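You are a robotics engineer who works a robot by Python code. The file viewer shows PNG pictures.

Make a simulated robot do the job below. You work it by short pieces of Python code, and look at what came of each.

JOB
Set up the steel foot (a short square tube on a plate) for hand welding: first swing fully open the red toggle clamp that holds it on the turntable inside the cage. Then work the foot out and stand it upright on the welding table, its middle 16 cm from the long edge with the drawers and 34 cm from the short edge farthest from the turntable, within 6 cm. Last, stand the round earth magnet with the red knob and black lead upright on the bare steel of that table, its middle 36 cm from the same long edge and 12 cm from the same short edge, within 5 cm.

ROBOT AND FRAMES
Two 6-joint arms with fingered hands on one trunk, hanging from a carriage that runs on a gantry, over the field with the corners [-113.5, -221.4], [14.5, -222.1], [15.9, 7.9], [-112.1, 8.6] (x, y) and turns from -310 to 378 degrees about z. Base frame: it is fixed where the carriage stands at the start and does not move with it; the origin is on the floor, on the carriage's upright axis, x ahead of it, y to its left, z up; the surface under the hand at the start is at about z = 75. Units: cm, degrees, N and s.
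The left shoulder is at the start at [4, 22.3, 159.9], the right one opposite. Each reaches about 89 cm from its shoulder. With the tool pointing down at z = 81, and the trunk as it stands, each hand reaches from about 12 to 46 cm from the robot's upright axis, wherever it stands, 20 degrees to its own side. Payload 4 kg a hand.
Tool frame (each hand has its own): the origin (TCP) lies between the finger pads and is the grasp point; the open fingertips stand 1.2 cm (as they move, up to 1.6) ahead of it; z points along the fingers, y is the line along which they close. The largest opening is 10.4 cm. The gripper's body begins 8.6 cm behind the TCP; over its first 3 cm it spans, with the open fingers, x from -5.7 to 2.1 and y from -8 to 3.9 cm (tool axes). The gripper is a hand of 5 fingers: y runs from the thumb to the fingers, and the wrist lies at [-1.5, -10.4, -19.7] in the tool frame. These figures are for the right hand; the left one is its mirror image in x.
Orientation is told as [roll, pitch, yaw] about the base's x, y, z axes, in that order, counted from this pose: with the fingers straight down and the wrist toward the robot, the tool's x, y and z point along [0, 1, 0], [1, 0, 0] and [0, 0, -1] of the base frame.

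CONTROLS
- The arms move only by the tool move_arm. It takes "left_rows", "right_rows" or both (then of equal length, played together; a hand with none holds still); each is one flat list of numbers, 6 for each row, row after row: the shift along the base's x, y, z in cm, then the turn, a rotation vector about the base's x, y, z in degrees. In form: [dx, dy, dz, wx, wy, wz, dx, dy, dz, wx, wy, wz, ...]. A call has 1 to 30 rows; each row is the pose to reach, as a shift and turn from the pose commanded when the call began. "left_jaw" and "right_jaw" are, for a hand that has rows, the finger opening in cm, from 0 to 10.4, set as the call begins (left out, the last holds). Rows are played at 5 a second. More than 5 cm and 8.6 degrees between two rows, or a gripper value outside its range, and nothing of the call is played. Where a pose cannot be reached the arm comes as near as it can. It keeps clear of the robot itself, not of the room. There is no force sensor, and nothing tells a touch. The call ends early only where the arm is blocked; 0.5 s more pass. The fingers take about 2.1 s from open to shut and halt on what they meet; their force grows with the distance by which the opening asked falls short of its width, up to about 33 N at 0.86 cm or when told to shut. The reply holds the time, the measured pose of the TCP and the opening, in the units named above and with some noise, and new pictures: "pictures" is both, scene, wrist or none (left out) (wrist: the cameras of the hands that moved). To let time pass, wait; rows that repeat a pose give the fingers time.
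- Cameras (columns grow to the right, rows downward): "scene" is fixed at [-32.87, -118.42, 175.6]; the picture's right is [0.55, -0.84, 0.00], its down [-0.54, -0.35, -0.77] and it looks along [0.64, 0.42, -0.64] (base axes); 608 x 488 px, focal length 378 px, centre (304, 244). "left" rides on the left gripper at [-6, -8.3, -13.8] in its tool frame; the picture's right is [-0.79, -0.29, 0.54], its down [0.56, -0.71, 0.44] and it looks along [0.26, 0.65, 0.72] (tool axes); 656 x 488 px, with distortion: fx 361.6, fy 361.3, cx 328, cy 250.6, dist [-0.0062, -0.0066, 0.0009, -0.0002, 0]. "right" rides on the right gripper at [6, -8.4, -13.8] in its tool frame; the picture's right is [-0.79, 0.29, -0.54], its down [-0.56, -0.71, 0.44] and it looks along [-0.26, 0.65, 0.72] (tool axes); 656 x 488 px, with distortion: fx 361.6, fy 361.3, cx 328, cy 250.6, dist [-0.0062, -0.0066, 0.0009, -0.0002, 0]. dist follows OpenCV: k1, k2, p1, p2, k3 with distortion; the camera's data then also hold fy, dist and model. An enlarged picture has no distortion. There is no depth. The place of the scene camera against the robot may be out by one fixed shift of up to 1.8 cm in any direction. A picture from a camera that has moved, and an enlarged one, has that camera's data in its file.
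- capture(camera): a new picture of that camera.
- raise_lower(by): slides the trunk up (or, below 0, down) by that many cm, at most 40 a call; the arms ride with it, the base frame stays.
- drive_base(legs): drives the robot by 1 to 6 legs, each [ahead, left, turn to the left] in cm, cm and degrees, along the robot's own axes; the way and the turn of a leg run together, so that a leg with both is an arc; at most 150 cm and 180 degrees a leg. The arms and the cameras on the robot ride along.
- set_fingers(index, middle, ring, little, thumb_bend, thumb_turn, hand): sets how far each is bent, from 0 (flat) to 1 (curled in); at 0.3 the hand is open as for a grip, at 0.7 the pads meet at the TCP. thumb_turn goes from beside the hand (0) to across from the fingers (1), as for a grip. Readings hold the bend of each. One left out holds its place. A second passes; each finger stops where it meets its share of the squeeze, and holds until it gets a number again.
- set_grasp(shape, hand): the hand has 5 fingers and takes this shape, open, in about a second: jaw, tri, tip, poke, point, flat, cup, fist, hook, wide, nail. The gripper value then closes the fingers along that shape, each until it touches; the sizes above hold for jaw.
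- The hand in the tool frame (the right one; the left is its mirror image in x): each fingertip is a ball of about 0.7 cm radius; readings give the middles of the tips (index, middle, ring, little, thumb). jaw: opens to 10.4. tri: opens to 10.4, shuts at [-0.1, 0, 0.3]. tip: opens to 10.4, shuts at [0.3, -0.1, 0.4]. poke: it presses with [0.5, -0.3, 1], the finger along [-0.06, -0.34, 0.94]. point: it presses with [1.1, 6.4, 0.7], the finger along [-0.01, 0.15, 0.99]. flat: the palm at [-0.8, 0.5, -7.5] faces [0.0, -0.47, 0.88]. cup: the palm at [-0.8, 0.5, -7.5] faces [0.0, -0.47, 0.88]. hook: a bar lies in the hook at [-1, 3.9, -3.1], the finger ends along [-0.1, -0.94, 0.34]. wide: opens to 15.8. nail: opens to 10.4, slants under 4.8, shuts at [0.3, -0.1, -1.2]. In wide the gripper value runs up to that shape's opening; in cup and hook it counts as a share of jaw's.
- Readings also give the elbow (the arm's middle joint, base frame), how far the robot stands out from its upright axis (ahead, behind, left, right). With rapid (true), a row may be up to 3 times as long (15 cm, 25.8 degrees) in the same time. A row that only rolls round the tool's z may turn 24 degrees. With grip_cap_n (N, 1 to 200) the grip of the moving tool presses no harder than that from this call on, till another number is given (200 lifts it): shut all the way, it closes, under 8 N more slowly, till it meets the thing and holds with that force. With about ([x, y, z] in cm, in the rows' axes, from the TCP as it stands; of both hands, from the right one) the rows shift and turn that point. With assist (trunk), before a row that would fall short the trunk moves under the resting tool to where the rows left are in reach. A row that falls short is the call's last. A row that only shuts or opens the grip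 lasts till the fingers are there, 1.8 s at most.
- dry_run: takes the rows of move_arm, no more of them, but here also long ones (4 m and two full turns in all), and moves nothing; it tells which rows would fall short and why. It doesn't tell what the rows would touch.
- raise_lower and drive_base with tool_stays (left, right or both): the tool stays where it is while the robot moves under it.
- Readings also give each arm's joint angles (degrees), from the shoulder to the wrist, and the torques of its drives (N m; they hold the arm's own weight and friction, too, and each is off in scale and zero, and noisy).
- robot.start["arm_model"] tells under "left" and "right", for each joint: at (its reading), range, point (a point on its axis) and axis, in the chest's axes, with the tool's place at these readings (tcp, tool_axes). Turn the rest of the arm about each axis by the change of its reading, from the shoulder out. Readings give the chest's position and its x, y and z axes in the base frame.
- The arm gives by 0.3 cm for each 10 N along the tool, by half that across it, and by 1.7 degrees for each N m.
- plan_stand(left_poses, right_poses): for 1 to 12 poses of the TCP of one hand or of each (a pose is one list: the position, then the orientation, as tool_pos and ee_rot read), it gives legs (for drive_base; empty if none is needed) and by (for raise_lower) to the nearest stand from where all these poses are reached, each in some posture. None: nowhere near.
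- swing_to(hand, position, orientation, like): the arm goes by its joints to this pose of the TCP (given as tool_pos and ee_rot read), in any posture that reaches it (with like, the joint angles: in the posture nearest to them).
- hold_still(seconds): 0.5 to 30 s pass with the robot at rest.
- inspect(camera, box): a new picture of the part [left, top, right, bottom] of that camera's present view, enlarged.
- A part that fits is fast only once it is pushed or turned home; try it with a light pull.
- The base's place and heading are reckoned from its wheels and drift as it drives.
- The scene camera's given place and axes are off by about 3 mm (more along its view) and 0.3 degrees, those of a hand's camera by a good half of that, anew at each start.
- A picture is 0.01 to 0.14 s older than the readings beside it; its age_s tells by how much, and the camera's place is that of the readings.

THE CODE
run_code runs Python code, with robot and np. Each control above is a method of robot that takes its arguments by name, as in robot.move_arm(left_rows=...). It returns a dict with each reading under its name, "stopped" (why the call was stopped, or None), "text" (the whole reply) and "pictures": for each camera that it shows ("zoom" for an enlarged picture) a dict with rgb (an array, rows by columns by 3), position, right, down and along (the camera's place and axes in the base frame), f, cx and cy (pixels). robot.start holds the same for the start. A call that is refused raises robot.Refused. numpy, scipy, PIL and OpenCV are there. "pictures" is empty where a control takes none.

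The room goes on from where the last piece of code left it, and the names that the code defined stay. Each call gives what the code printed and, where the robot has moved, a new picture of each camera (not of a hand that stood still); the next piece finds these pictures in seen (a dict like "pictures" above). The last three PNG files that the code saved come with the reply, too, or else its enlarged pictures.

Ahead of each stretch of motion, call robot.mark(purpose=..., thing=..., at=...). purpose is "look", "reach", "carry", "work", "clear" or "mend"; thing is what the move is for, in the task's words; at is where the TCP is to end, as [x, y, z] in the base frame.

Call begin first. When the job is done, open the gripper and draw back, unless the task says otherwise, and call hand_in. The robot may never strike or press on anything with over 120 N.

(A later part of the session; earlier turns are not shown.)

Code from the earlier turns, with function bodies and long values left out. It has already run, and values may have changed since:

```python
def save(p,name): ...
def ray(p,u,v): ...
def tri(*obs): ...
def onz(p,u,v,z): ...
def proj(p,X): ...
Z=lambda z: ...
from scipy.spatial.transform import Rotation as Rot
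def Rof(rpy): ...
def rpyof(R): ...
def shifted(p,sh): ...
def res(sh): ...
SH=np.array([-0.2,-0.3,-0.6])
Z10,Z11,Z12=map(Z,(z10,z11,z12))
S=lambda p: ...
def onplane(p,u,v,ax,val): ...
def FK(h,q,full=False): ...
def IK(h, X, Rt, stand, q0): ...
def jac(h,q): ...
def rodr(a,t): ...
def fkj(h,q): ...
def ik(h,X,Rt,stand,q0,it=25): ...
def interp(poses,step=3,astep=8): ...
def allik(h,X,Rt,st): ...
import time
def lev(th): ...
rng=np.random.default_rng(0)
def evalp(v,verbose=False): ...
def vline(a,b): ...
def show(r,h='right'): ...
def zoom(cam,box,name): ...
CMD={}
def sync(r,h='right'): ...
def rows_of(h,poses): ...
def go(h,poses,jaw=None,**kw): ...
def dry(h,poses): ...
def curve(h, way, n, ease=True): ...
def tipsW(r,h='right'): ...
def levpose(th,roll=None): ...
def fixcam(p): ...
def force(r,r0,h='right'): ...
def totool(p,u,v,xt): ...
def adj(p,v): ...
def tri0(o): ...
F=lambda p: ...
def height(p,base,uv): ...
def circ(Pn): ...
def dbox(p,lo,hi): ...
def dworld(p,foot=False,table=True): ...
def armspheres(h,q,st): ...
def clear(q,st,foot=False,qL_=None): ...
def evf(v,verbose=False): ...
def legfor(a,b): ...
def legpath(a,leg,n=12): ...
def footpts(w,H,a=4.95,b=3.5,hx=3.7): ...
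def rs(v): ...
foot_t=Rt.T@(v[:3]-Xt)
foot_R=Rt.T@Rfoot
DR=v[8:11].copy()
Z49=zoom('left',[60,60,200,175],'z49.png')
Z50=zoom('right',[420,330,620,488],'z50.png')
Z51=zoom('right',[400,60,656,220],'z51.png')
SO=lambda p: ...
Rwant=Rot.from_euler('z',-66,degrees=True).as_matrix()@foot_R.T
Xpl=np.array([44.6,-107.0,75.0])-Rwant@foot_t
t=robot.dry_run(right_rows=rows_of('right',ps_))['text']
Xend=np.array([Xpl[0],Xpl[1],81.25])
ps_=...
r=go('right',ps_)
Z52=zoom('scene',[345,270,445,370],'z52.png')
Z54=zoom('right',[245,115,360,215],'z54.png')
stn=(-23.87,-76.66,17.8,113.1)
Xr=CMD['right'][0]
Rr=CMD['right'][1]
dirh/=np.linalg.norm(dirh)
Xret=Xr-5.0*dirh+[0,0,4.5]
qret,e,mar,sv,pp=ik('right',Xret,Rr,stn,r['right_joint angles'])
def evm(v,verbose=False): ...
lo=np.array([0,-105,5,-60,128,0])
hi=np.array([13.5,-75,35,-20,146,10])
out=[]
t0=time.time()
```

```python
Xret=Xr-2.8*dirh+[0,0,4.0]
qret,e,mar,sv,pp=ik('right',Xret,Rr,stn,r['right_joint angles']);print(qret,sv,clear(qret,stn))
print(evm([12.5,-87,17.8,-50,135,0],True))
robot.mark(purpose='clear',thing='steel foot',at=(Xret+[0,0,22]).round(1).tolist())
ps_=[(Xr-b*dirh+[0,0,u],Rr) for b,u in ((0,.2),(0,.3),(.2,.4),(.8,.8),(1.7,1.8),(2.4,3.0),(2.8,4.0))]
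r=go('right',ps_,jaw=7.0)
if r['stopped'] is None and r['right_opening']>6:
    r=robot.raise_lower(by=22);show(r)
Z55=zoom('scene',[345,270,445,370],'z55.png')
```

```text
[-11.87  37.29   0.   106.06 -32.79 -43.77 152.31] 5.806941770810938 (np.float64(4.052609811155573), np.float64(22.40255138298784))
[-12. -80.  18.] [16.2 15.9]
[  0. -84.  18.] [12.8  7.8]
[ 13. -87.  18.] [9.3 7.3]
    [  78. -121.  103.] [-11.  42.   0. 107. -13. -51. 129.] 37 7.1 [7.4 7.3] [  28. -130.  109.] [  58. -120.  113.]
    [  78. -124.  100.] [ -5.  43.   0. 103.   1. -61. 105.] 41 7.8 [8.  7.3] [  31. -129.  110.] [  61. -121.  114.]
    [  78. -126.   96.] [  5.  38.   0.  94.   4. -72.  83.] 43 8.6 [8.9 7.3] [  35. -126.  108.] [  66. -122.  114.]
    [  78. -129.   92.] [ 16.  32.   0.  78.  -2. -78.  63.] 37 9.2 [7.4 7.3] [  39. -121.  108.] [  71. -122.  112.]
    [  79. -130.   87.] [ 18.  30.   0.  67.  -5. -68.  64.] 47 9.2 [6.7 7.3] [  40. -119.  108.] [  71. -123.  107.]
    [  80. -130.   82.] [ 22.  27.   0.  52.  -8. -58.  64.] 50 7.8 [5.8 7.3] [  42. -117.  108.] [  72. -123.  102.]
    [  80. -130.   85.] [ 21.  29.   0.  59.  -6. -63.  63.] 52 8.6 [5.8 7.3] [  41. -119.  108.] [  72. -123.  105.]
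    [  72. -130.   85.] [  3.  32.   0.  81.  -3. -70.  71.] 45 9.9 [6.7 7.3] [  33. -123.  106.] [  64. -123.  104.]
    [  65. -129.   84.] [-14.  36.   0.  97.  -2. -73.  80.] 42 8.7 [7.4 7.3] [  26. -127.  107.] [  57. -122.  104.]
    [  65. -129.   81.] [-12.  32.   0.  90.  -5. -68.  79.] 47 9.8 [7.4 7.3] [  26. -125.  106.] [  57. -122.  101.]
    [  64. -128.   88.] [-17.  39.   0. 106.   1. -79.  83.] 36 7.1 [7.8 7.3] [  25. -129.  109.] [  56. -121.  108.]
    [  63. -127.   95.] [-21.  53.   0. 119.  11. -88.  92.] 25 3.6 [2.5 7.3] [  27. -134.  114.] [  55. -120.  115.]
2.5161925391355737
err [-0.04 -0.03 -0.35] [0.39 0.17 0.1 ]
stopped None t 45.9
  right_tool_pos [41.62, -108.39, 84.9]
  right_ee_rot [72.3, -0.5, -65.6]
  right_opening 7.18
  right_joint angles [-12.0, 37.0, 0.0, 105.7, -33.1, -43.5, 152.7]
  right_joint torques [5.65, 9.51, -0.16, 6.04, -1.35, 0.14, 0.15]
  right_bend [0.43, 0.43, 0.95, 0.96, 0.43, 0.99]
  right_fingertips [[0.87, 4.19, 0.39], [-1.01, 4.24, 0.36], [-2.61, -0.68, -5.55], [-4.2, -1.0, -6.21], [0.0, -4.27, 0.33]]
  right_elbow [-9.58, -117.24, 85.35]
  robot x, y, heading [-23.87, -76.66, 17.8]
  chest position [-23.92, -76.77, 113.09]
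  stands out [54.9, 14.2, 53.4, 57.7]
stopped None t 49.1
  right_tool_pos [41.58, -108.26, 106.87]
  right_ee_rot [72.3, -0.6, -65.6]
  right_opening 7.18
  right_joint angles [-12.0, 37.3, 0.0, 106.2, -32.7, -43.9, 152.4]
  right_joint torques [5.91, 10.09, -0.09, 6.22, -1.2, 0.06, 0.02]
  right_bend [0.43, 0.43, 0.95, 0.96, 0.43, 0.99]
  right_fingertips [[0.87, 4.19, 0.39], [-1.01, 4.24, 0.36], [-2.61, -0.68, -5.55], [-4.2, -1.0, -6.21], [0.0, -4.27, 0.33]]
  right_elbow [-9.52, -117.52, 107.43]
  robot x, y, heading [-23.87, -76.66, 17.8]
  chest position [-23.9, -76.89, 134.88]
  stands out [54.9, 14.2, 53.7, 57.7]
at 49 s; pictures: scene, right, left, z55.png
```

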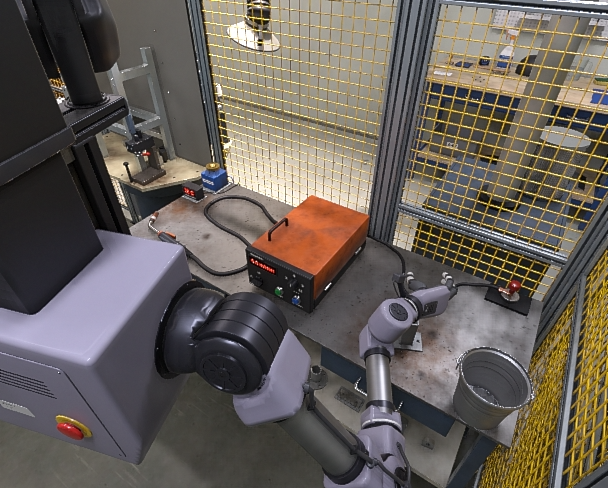

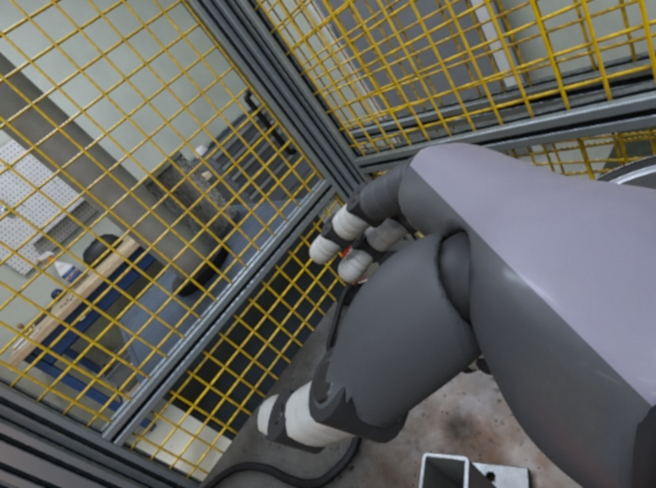

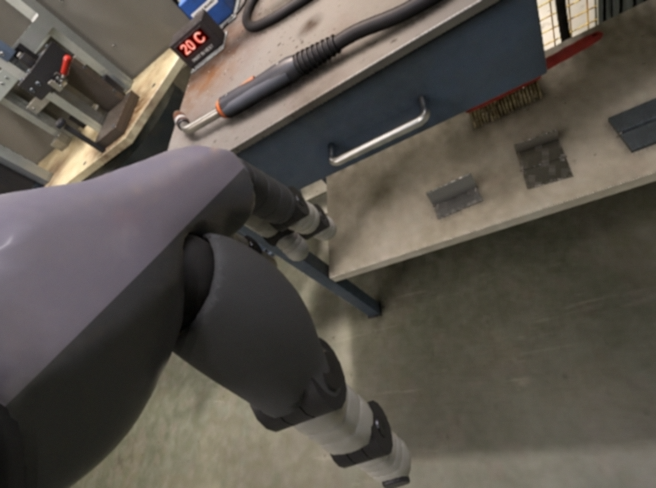

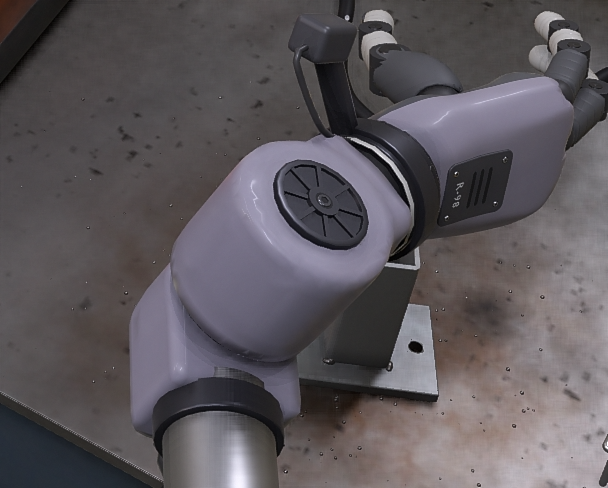

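```python
robot.mark(purpose='reach',thing='earth magnet',at=[80,-130.4,82.3])
STM=(12.3,-85.5,17.8)
r=robot.drive_base(legs=[legfor(stn,STM)]);show(r);print(r['left_tool_pos'])
if r['stopped'] is None:
    sync(r);Rm=Rof([0,0,-50]);Xpm=np.array([78.3,-128.8,91.5])
    ps_=curve('right',[(Xpm,Rm)],14)
    stm=tuple(r['robot x, y, heading'])+(r['chest position'][2],);q=r['right_joint angles']
    cl=[]
    for X,R in ps_:
        q,e,mar,sv,pp=ik('right',X,R,stm,q);cl.append([mar,sv,*clear(q,stm,True)])
    print(np.min(cl,axis=0))
    t=robot.dry_run(right_rows=rows_of('right',ps_))['text'];print(t)
    if t.startswith('every') and np.min(cl)>4:
        r=go('right',ps_,jaw=7.0)
        Z56=zoom('right',[130,230,400,488],'z56.png')
        Z57=zoom('scene',[470,215,560,325],'z57.png')
```

```text
stopped None t 51.9
  right_tool_pos [78.16, -116.78, 106.86]
  right_ee_rot [72.3, -0.6, -65.5]
  right_opening 7.18
  right_joint angles [-12.0, 37.3, 0.0, 106.2, -32.6, -43.9, 152.4]
  right_joint torques [6.28, 9.51, -0.2, 6.09, -1.35, 0.16, 0.09]
  right_bend [0.43, 0.43, 0.95, 0.96, 0.43, 0.99]
  right_fingertips [[0.87, 4.19, 0.39], [-1.01, 4.24, 0.36], [-2.61, -0.68, -5.55], [-4.2, -1.0, -6.21], [0.0, -4.27, 0.33]]
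  right_elbow [27.03, -125.93, 107.35]
  robot x, y, heading [12.88, -85.34, 18.1]
  chest position [12.73, -85.42, 134.91]
  stands out [54.9, 14.3, 53.7, 57.7]
[31.81, -34.25, 84.69]
[22.42  6.    7.62  7.18]
every row is in reach
right fingertips at the last pose, as now bent (base frame): [[81.8, -131.4, 91.2], [80.3, -132.7, 91.2], [75.9, -129.9, 97.2], [74.5, -130.7, 97.8], [75.6, -125.5, 91.3]]
err [ 0.18  0.07 -0.01] [ 0.28 -0.02  0.1 ]
stopped None t 55.2
  right_tool_pos [78.48, -128.73, 91.49]
  right_ee_rot [0.2, 0.2, -49.9]
  right_opening 7.18
  right_joint angles [14.6, 34.7, 0.0, 77.4, 1.0, -76.4, 63.6]
  right_joint torques [11.33, 11.38, -0.02, 6.16, -1.61, 0.25, 0.12]
  right_bend [0.43, 0.43, 0.95, 0.96, 0.43, 0.99]
  right_fingertips [[0.87, 4.19, 0.39], [-1.01, 4.24, 0.36], [-2.61, -0.68, -5.55], [-4.2, -1.0, -6.21], [0.0, -4.27, 0.33]]
  right_elbow [39.0, -120.89, 108.31]
  robot x, y, heading [12.91, -85.35, 18.1]
  chest position [12.76, -85.43, 134.91]
  stands out [53.0, 14.2, 53.7, 68.9]
at 55 s; pictures: scene, right, left, z56.png, z57.png
```

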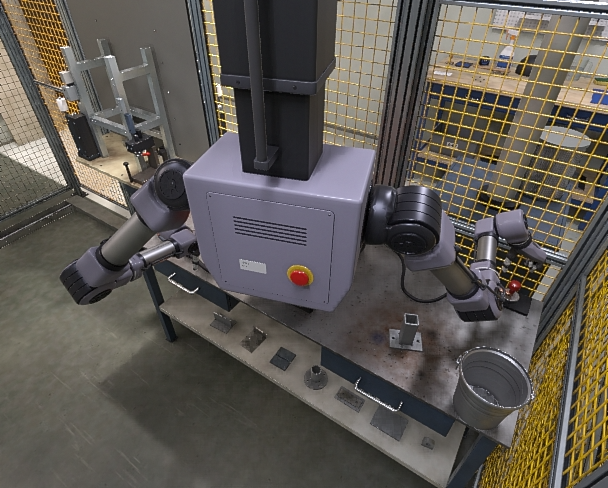

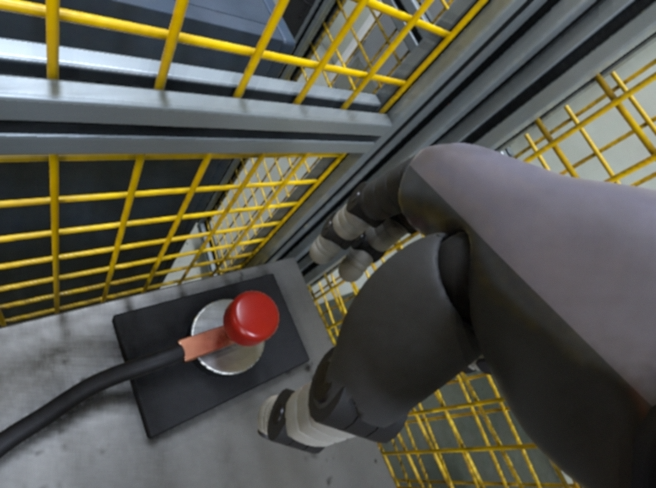

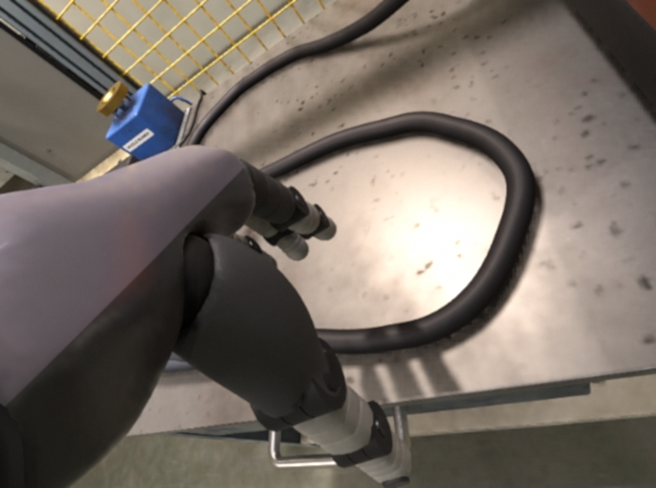

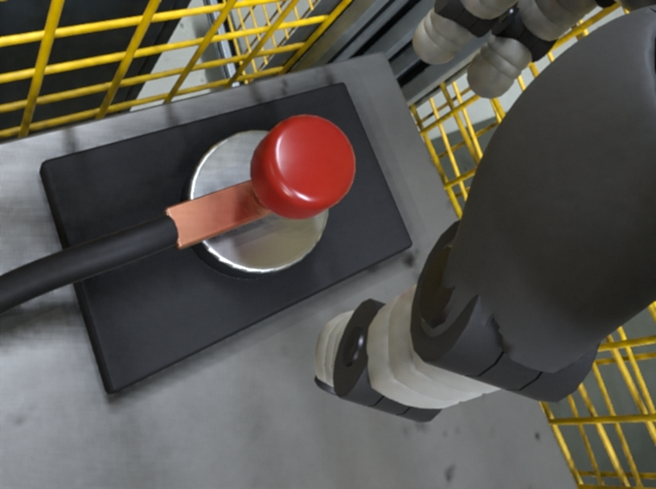

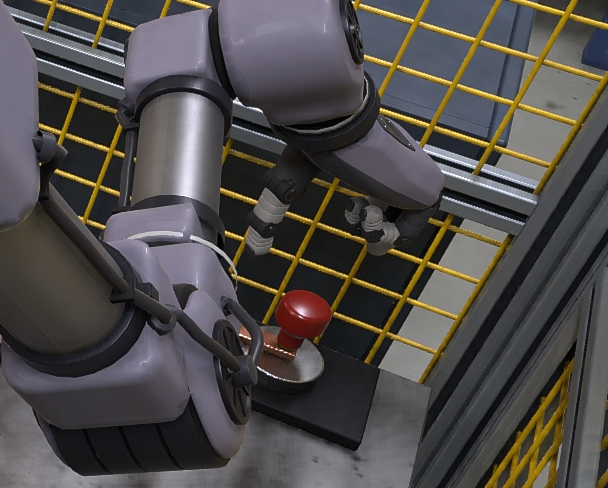

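```python
C=F(Z56)
print('table corner',onz(C,384,54,75.1),'scene',onz(S(Z12),581,332,75.1))
print('pad corners',[onz(C,u,v,76.2) for u,v in((41,163),(344,83),(412,245),(109,394))])
print('scene pad',[onz(S(Z12),u,v,76.2) for u,v in((110,155),(477,291),(437,443),(55,290))])
for z in (77.6,78): print('disc',circ([onz(C,u,v,z) for u,v in((190,195),(205,156),(250,131),(208,248),(255,272),(300,259),(326,220))]))
for z in (82,82.5,83): print('knob',z,circ([onz(C,u,v,z) for u,v in((272,130),(308,115),(342,130),(355,163),(342,199),(305,217))]))
print('knob side view',[onplane(F(Z54),u,v,0,80.1) for u,v in((183,108),(198,135),(213,160),(240,190),(262,220))])
for X in tipsW(r): print(X,proj(C,X),proj(S(Z57),X))
```

```text
table corner [  86.56 -141.46   75.1 ] scene [  85.88 -140.62   75.1 ]
pad corners [array([  85.36, -123.39,   76.2 ]), array([  85.23, -137.5 ,   76.2 ]), array([  76.31, -137.41,   76.2 ]), array([  76.4 , -123.27,   76.2 ])]
scene pad [array([  84.57, -122.93,   76.2 ]), array([  84.68, -136.67,   76.2 ]), array([  75.6 , -136.62,   76.2 ]), array([  75.72, -122.8 ,   76.2 ])]
disc (array([  80.88, -130.57]), np.float64(3.029824929982278))
disc (array([  80.83, -130.41]), np.float64(2.9864749590978725))
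knob 82 (array([  80.95, -130.94]), np.float64(1.9807411682941127))
knob 82.5 (array([  80.88, -130.68]), np.float64(1.9400475259875827))
knob 83 (array([  80.8 , -130.42]), np.float64(1.900689857693525))
knob side view [array([  80.1 , -130.16,   83.49]), array([  80.1 , -129.98,   82.61]), array([  80.1 , -129.84,   81.76]), array([  80.1 , -129.92,   80.53]), array([  80.1 , -129.86,   79.38])]
[  81.84 -131.37   91.09] [430.6  38.9] [372.8 224.1]
[  80.44 -132.62   91.11] [481.   71.8] [388.7 241.6]
[  76.04 -129.92   97.03] [649.9 179.4] [369.5 201.5]
[  74.62 -130.7    97.69] [731.5 224.3] [382.3 210.5]
[  75.73 -125.46   91.17] [345.8 334.1] [270.3 241.3]
at 55 s; pictures: none, as the robot has not moved
```

```python
Xm=np.array([80.8,-130.5,82.45])+Rm@np.array([0.05,0.05,0])
ps_=curve('right',[(Xm+[-.15,.1,3.2],Rm),(Xm,Rm)],8)
r=go('right',ps_,jaw=6.2)
r_f2=r
if np.linalg.norm(np.array(r['right_tool_pos'])-Xm)<.6:
    r=go('right',[(Xm,Rm)]*4,jaw=0)
Z58=zoom('right',[220,200,440,440],'z58.png')
Z59=zoom('scene',[480,255,550,320],'z59.png')
```

```text
err [ 0.21 -0.03  0.08] [ 0.21 -0.09  0.1 ]
stopped None t 57.3
  right_tool_pos [81.08, -130.54, 82.53]
  right_ee_rot [0.2, 0.1, -49.9]
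  right_opening 6.16
  right_joint angles [24.7, 28.7, 0.0, 47.8, -6.5, -55.3, 62.7]
  right_joint torques [12.92, 10.25, 0.03, 6.09, -1.32, 0.16, 0.14]
  right_bend [0.46, 0.46, 0.95, 0.96, 0.46, 0.99]
  right_fingertips [[0.94, 3.76, 0.37], [-1.05, 3.82, 0.32], [-2.65, -0.7, -5.44], [-4.2, -1.0, -6.21], [0.03, -3.87, 0.33]]
  right_elbow [43.35, -116.37, 108.47]
  robot x, y, heading [12.91, -85.35, 18.1]
  chest position [12.77, -85.44, 134.91]
  stands out [55.0, 14.2, 53.7, 71.2]
err [ 0.23 -0.07  0.13] [ 0.19 -0.23 -0.  ]
stopped None t 60.0
  right_tool_pos [81.1, -130.58, 82.58]
  right_ee_rot [0.3, 0.0, -50.0]
  right_opening 2.04
  right_joint angles [24.6, 28.7, 0.0, 47.9, -6.5, -55.3, 62.8]
  right_joint torques [12.54, 9.87, 0.01, 5.49, -1.14, 0.11, 0.06]
  right_bend [0.6, 0.61, 1.0, 1.0, 0.59, 1.0]
  right_fingertips [[0.65, 1.95, 0.41], [-0.99, 1.78, 0.42], [-2.67, -0.49, -6.49], [-4.18, -0.86, -6.89], [-0.08, -2.16, 0.32]]
  right_elbow [43.35, -116.37, 108.47]
  robot x, y, heading [12.91, -85.35, 18.1]
  chest position [12.78, -85.44, 134.91]
  stands out [54.8, 14.2, 53.7, 70.1]
at 60 s; pictures: scene, right, z58.png, z59.png
```

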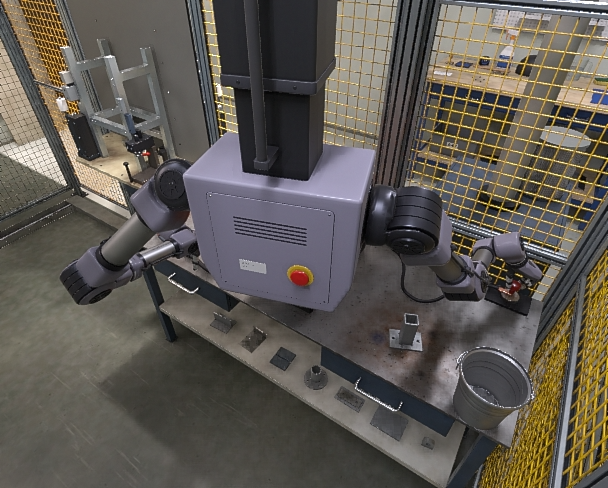

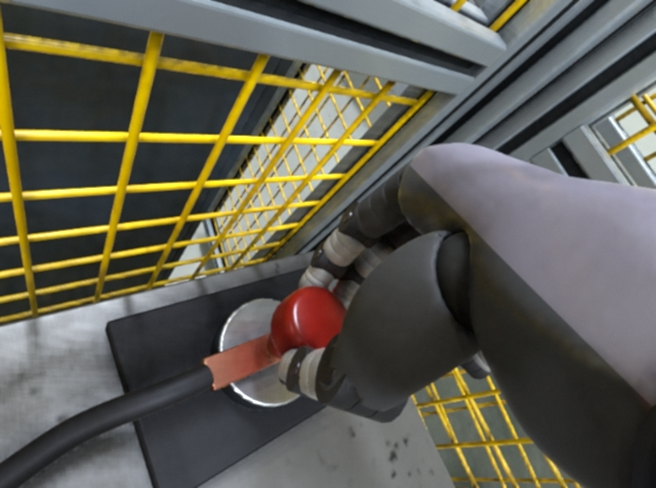

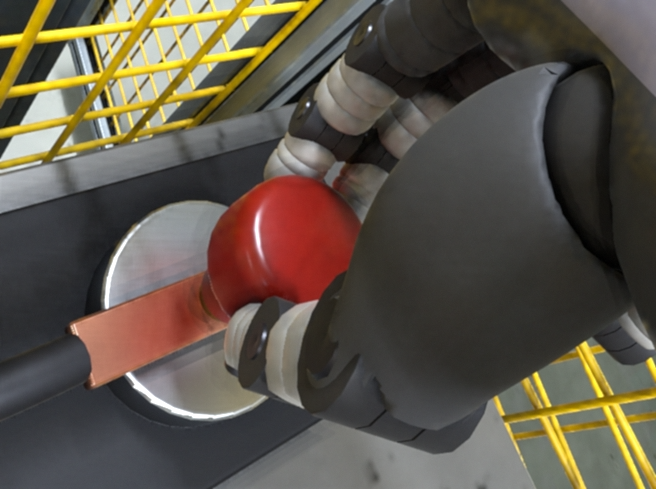

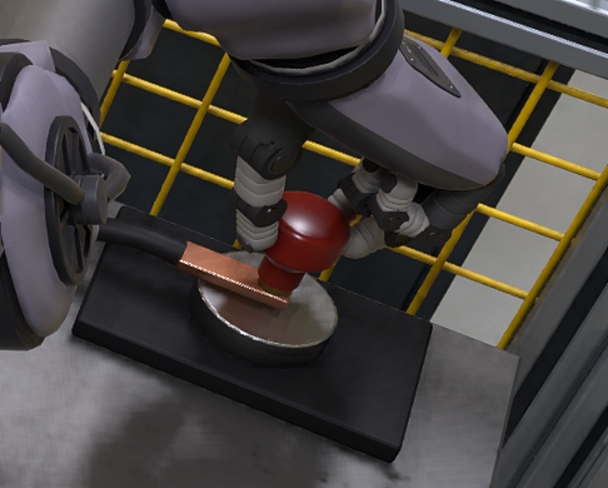

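```python
Xt_=np.array([65.4,-129.2,81.25])
robot.mark(purpose='carry',thing='earth magnet',at=Xt_.tolist())
ps_=[(Xm+[0,0,d],Rm) for d in (.4,1.1)]
keep=CMD['right'];CMD['right']=ps_[-1]
ps_+=curve('right',[(Xm+[-1.2,.1,2.6],Rm),(Xm+[-7,.6,3.2],Rm),(Xt_+[1.2,-.1,3.6],Rm),(Xt_+[0,0,2.2],Rm)],11)
CMD['right']=keep
r=go('right',ps_)
Z60=zoom('right',[150,200,440,470],'z60.png')
Z61=zoom('scene',[400,250,550,370],'z61.png')
```

```text
err [0.2  0.11 0.1 ] [ 0.06 -0.08 -0.2 ]
stopped None t 63.1
  right_tool_pos [65.6, -129.09, 83.55]
  right_ee_rot [0.1, 0.0, -50.2]
  right_opening 1.97
  right_joint angles [-13.5, 37.6, 0.0, 93.7, -0.1, -69.7, 80.9]
  right_joint torques [5.54, 12.42, -0.12, 6.26, -1.96, -0.04, 0.01]
  right_bend [0.6, 0.62, 1.0, 1.0, 0.59, 0.99]
  right_fingertips [[0.65, 1.95, 0.41], [-0.95, 1.71, 0.39], [-2.7, -0.5, -6.57], [-4.35, -0.78, -7.12], [0.2, -2.18, 0.29]]
  right_elbow [26.6, -126.39, 107.56]
  robot x, y, heading [12.91, -85.35, 18.1]
  chest position [12.77, -85.4, 134.91]
  stands out [41.7, 14.2, 53.7, 63.8]
at 63 s; pictures: scene, right, z60.png, z61.png
```

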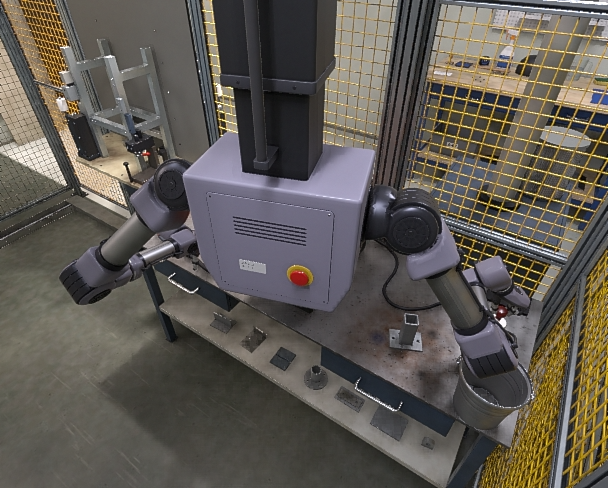

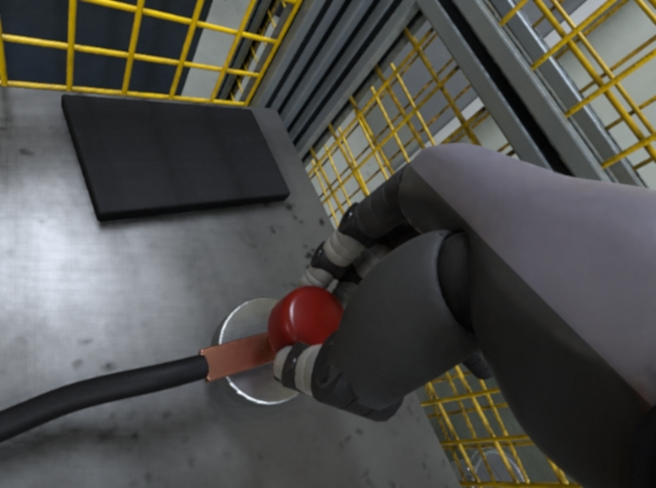

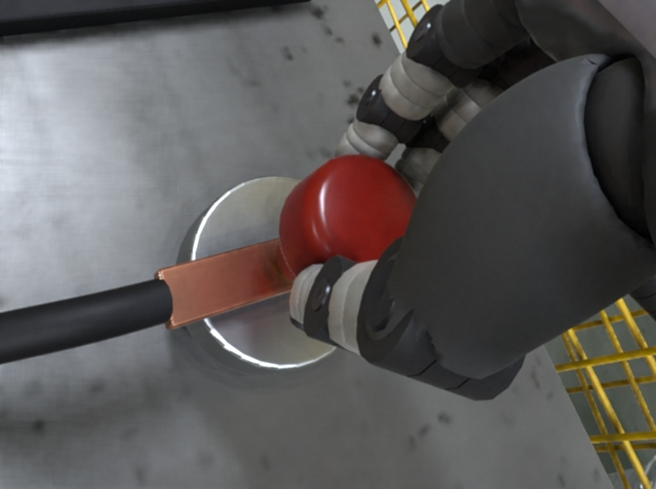

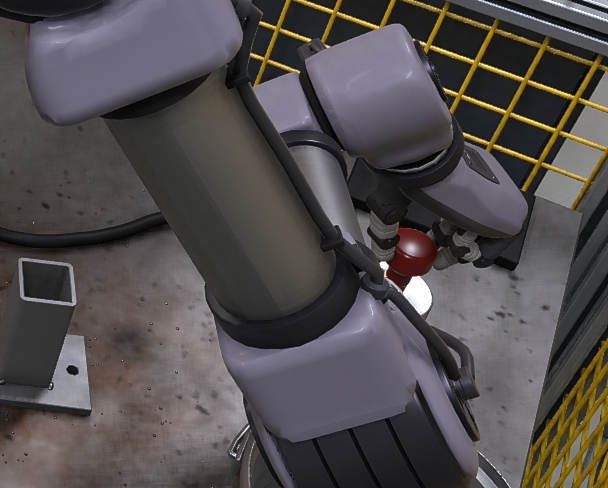

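```python
r_h=r
r=go('right',[(Xt_+[0,0,d],Rm) for d in (1.6,1.0,.55,.2,-.05)])
print('F',force(r,r_h))
Z62=zoom('right',[150,200,440,470],'z62.png')
Z63=zoom('scene',[470,285,535,345],'z63.png')
```

```text
err [0.26 0.08 0.19] [ 0.27 -0.17 -0.  ]
stopped None t 64.5
  right_tool_pos [65.66, -129.12, 81.39]
  right_ee_rot [0.3, 0.1, -50.0]
  right_opening 1.91
  right_joint angles [-12.1, 35.2, 0.0, 89.5, -2.0, -66.3, 79.8]
  right_joint torques [3.75, 10.89, -0.26, 3.86, -1.28, -0.22, -0.09]
  right_bend [0.6, 0.62, 1.0, 1.0, 0.59, 1.0]
  right_fingertips [[0.69, 1.89, 0.46], [-0.93, 1.82, 0.47], [-2.7, -0.5, -6.57], [-4.35, -0.78, -7.12], [0.14, -2.18, 0.29]]
  right_elbow [26.74, -125.09, 106.54]
  robot x, y, heading [12.91, -85.35, 18.1]
  chest position [12.72, -85.43, 134.9]
  stands out [41.7, 14.2, 53.7, 64.0]
F [ 2.26 -2.05 -8.05]
at 64 s; pictures: scene, right, z62.png, z63.png
```

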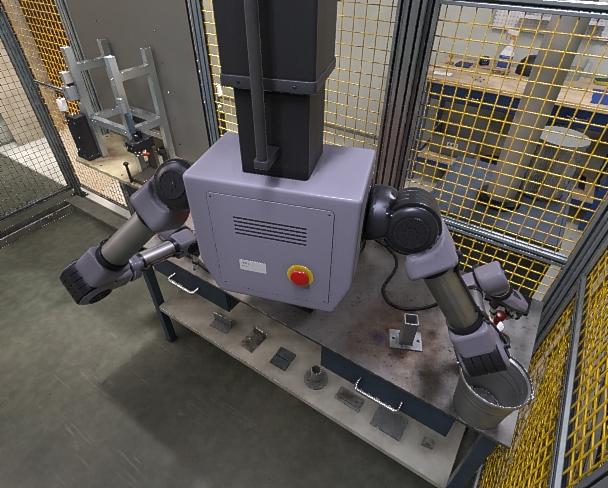

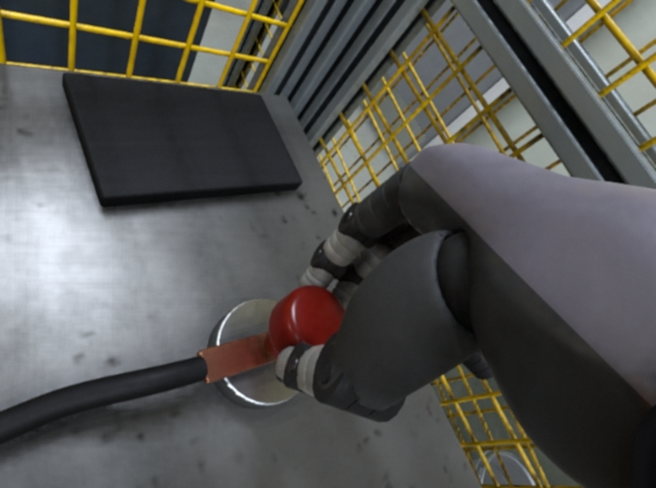

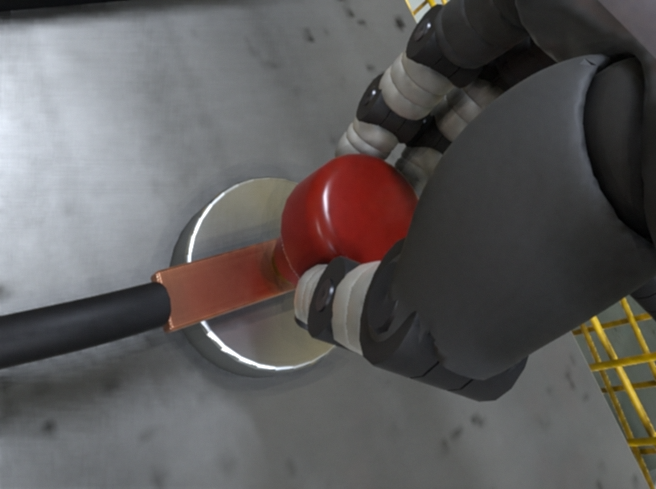

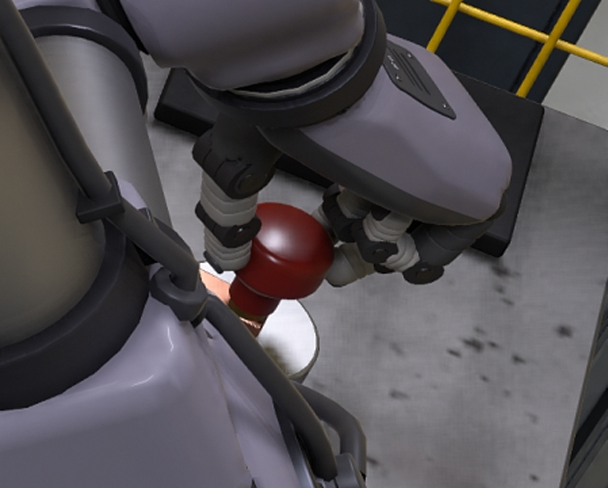

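```python
robot.mark(purpose='clear',thing='earth magnet',at=[65.4,-129.2,106])
X1=CMD['right'][0]
r=go('right',[(X1+[0,0,d],Rm) for d in (0,0.05,0.1,.3,1.2,2.8,4.3,5.2)],jaw=8.0)
if r['stopped'] is None and r['right_opening']>7:
    r=robot.raise_lower(by=20);show(r)
Z64=zoom('scene',[365,255,555,450],'z64.png')
Z65=zoom('scene',[118,126,172,190],'z65.png')
Z66=zoom('scene',[470,285,535,345],'z66.png')
```

```text
err [0.1  0.01 0.18] [ 0.05 -0.22  0.3 ]
stopped None t 68.2
  right_tool_pos [65.5, -129.19, 86.58]
  right_ee_rot [0.2, -0.1, -49.7]
  right_opening 8.0
  right_joint angles [-15.8, 42.2, 0.0, 99.5, 3.7, -73.4, 82.7]
  right_joint torques [5.24, 11.85, -0.18, 4.68, -1.48, 0.01, 0.1]
  right_bend [0.39, 0.39, 0.95, 0.96, 0.39, 0.99]
  right_fingertips [[0.96, 4.69, 0.37], [-0.98, 4.69, 0.42], [-2.62, -0.74, -5.58], [-4.18, -0.91, -6.19], [-0.06, -4.77, 0.24]]
  right_elbow [26.52, -128.77, 109.17]
  robot x, y, heading [12.91, -85.35, 18.1]
  chest position [12.7, -85.44, 134.88]
  stands out [41.7, 14.2, 53.7, 65.4]
stopped None t 71.1
  right_tool_pos [65.48, -129.14, 106.53]
  right_ee_rot [0.2, -0.1, -49.7]
  right_opening 8.0
  right_joint angles [-15.9, 42.6, 0.0, 99.9, 4.0, -73.7, 82.9]
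  right_joint torques [4.08, 11.8, -0.44, 5.03, -1.46, -0.09, 0.15]
  right_bend [0.39, 0.39, 0.95, 0.96, 0.39, 0.99]
  right_fingertips [[0.96, 4.69, 0.37], [-0.98, 4.69, 0.42], [-2.62, -0.74, -5.58], [-4.18, -0.91, -6.19], [-0.06, -4.77, 0.24]]
  right_elbow [26.74, -128.54, 129.45]
  robot x, y, heading [12.91, -85.35, 18.1]
  chest position [12.73, -85.37, 154.53]
  stands out [41.7, 14.2, 54.0, 65.4]
at 71 s; pictures: scene, right, left, z64.png, z65.png, z66.png
```

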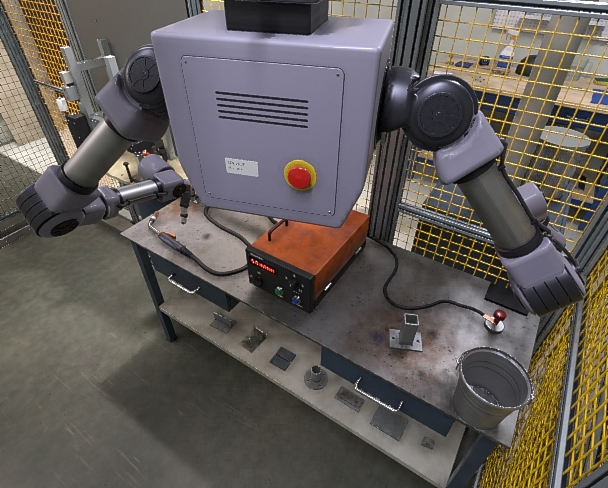

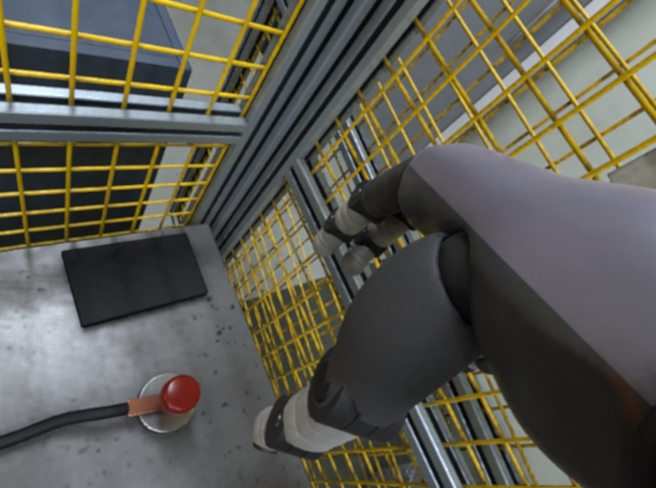

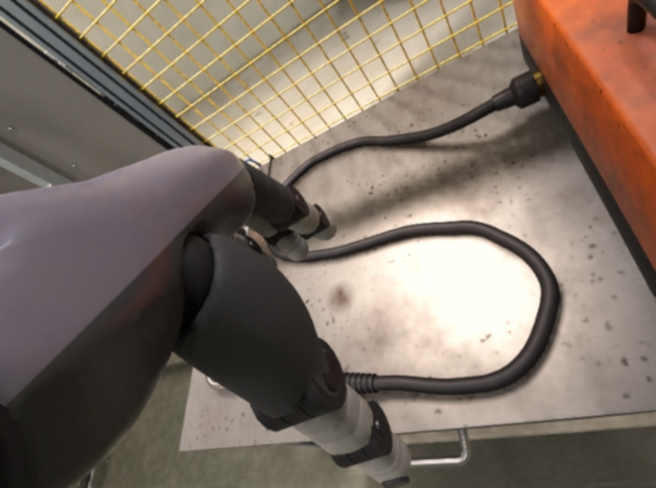

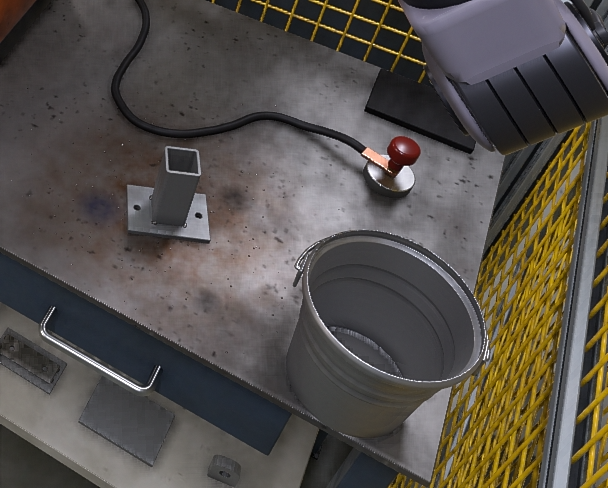

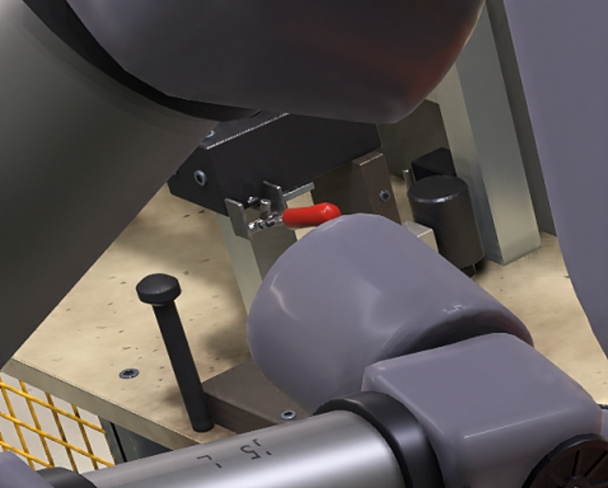

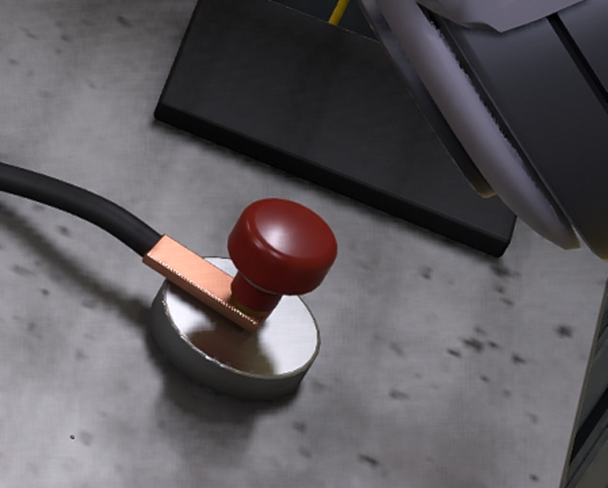

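```python
C=S(Z64)
a=onz(C,0,249,75.1);b=onz(C,432,481,75.1);c=onz(C,500,180,75.1)
def dl(p,u,v):
    d=(v-u)[:2];d=d/np.linalg.norm(d);w=(np.array(p)[:2]-u[:2]);return abs(d[0]*w[1]-d[1]*w[0])
foot=(onz(C,137,207,75.9)+onz(C,199,215,75.9))/2
mag=circ([onz(S(Z66),u,v,76.7) for u,v in((163,293),(178,331),(222,364),(275,377),(312,360),(319,335),(210,257))])[0]
print(a,b,c)
print('foot',foot,dl(foot,a,b),dl(foot,b,c));print('magnet',mag,dl(mag,a,b),dl(mag,b,c))
```

```text
[ 28.73 -91.07  75.1 ] [  28.8  -140.38   75.1 ] [  73.33 -140.6    75.1 ]
foot [  44.53 -106.25   75.9 ] 15.778434719903029 34.20729642996741
magnet [  65.32 -128.27] 36.53867083589859 12.294302886982685
at 71 s; pictures: none, as the robot has not moved
```

Request:
hand_in()

```text
Handed in.
```

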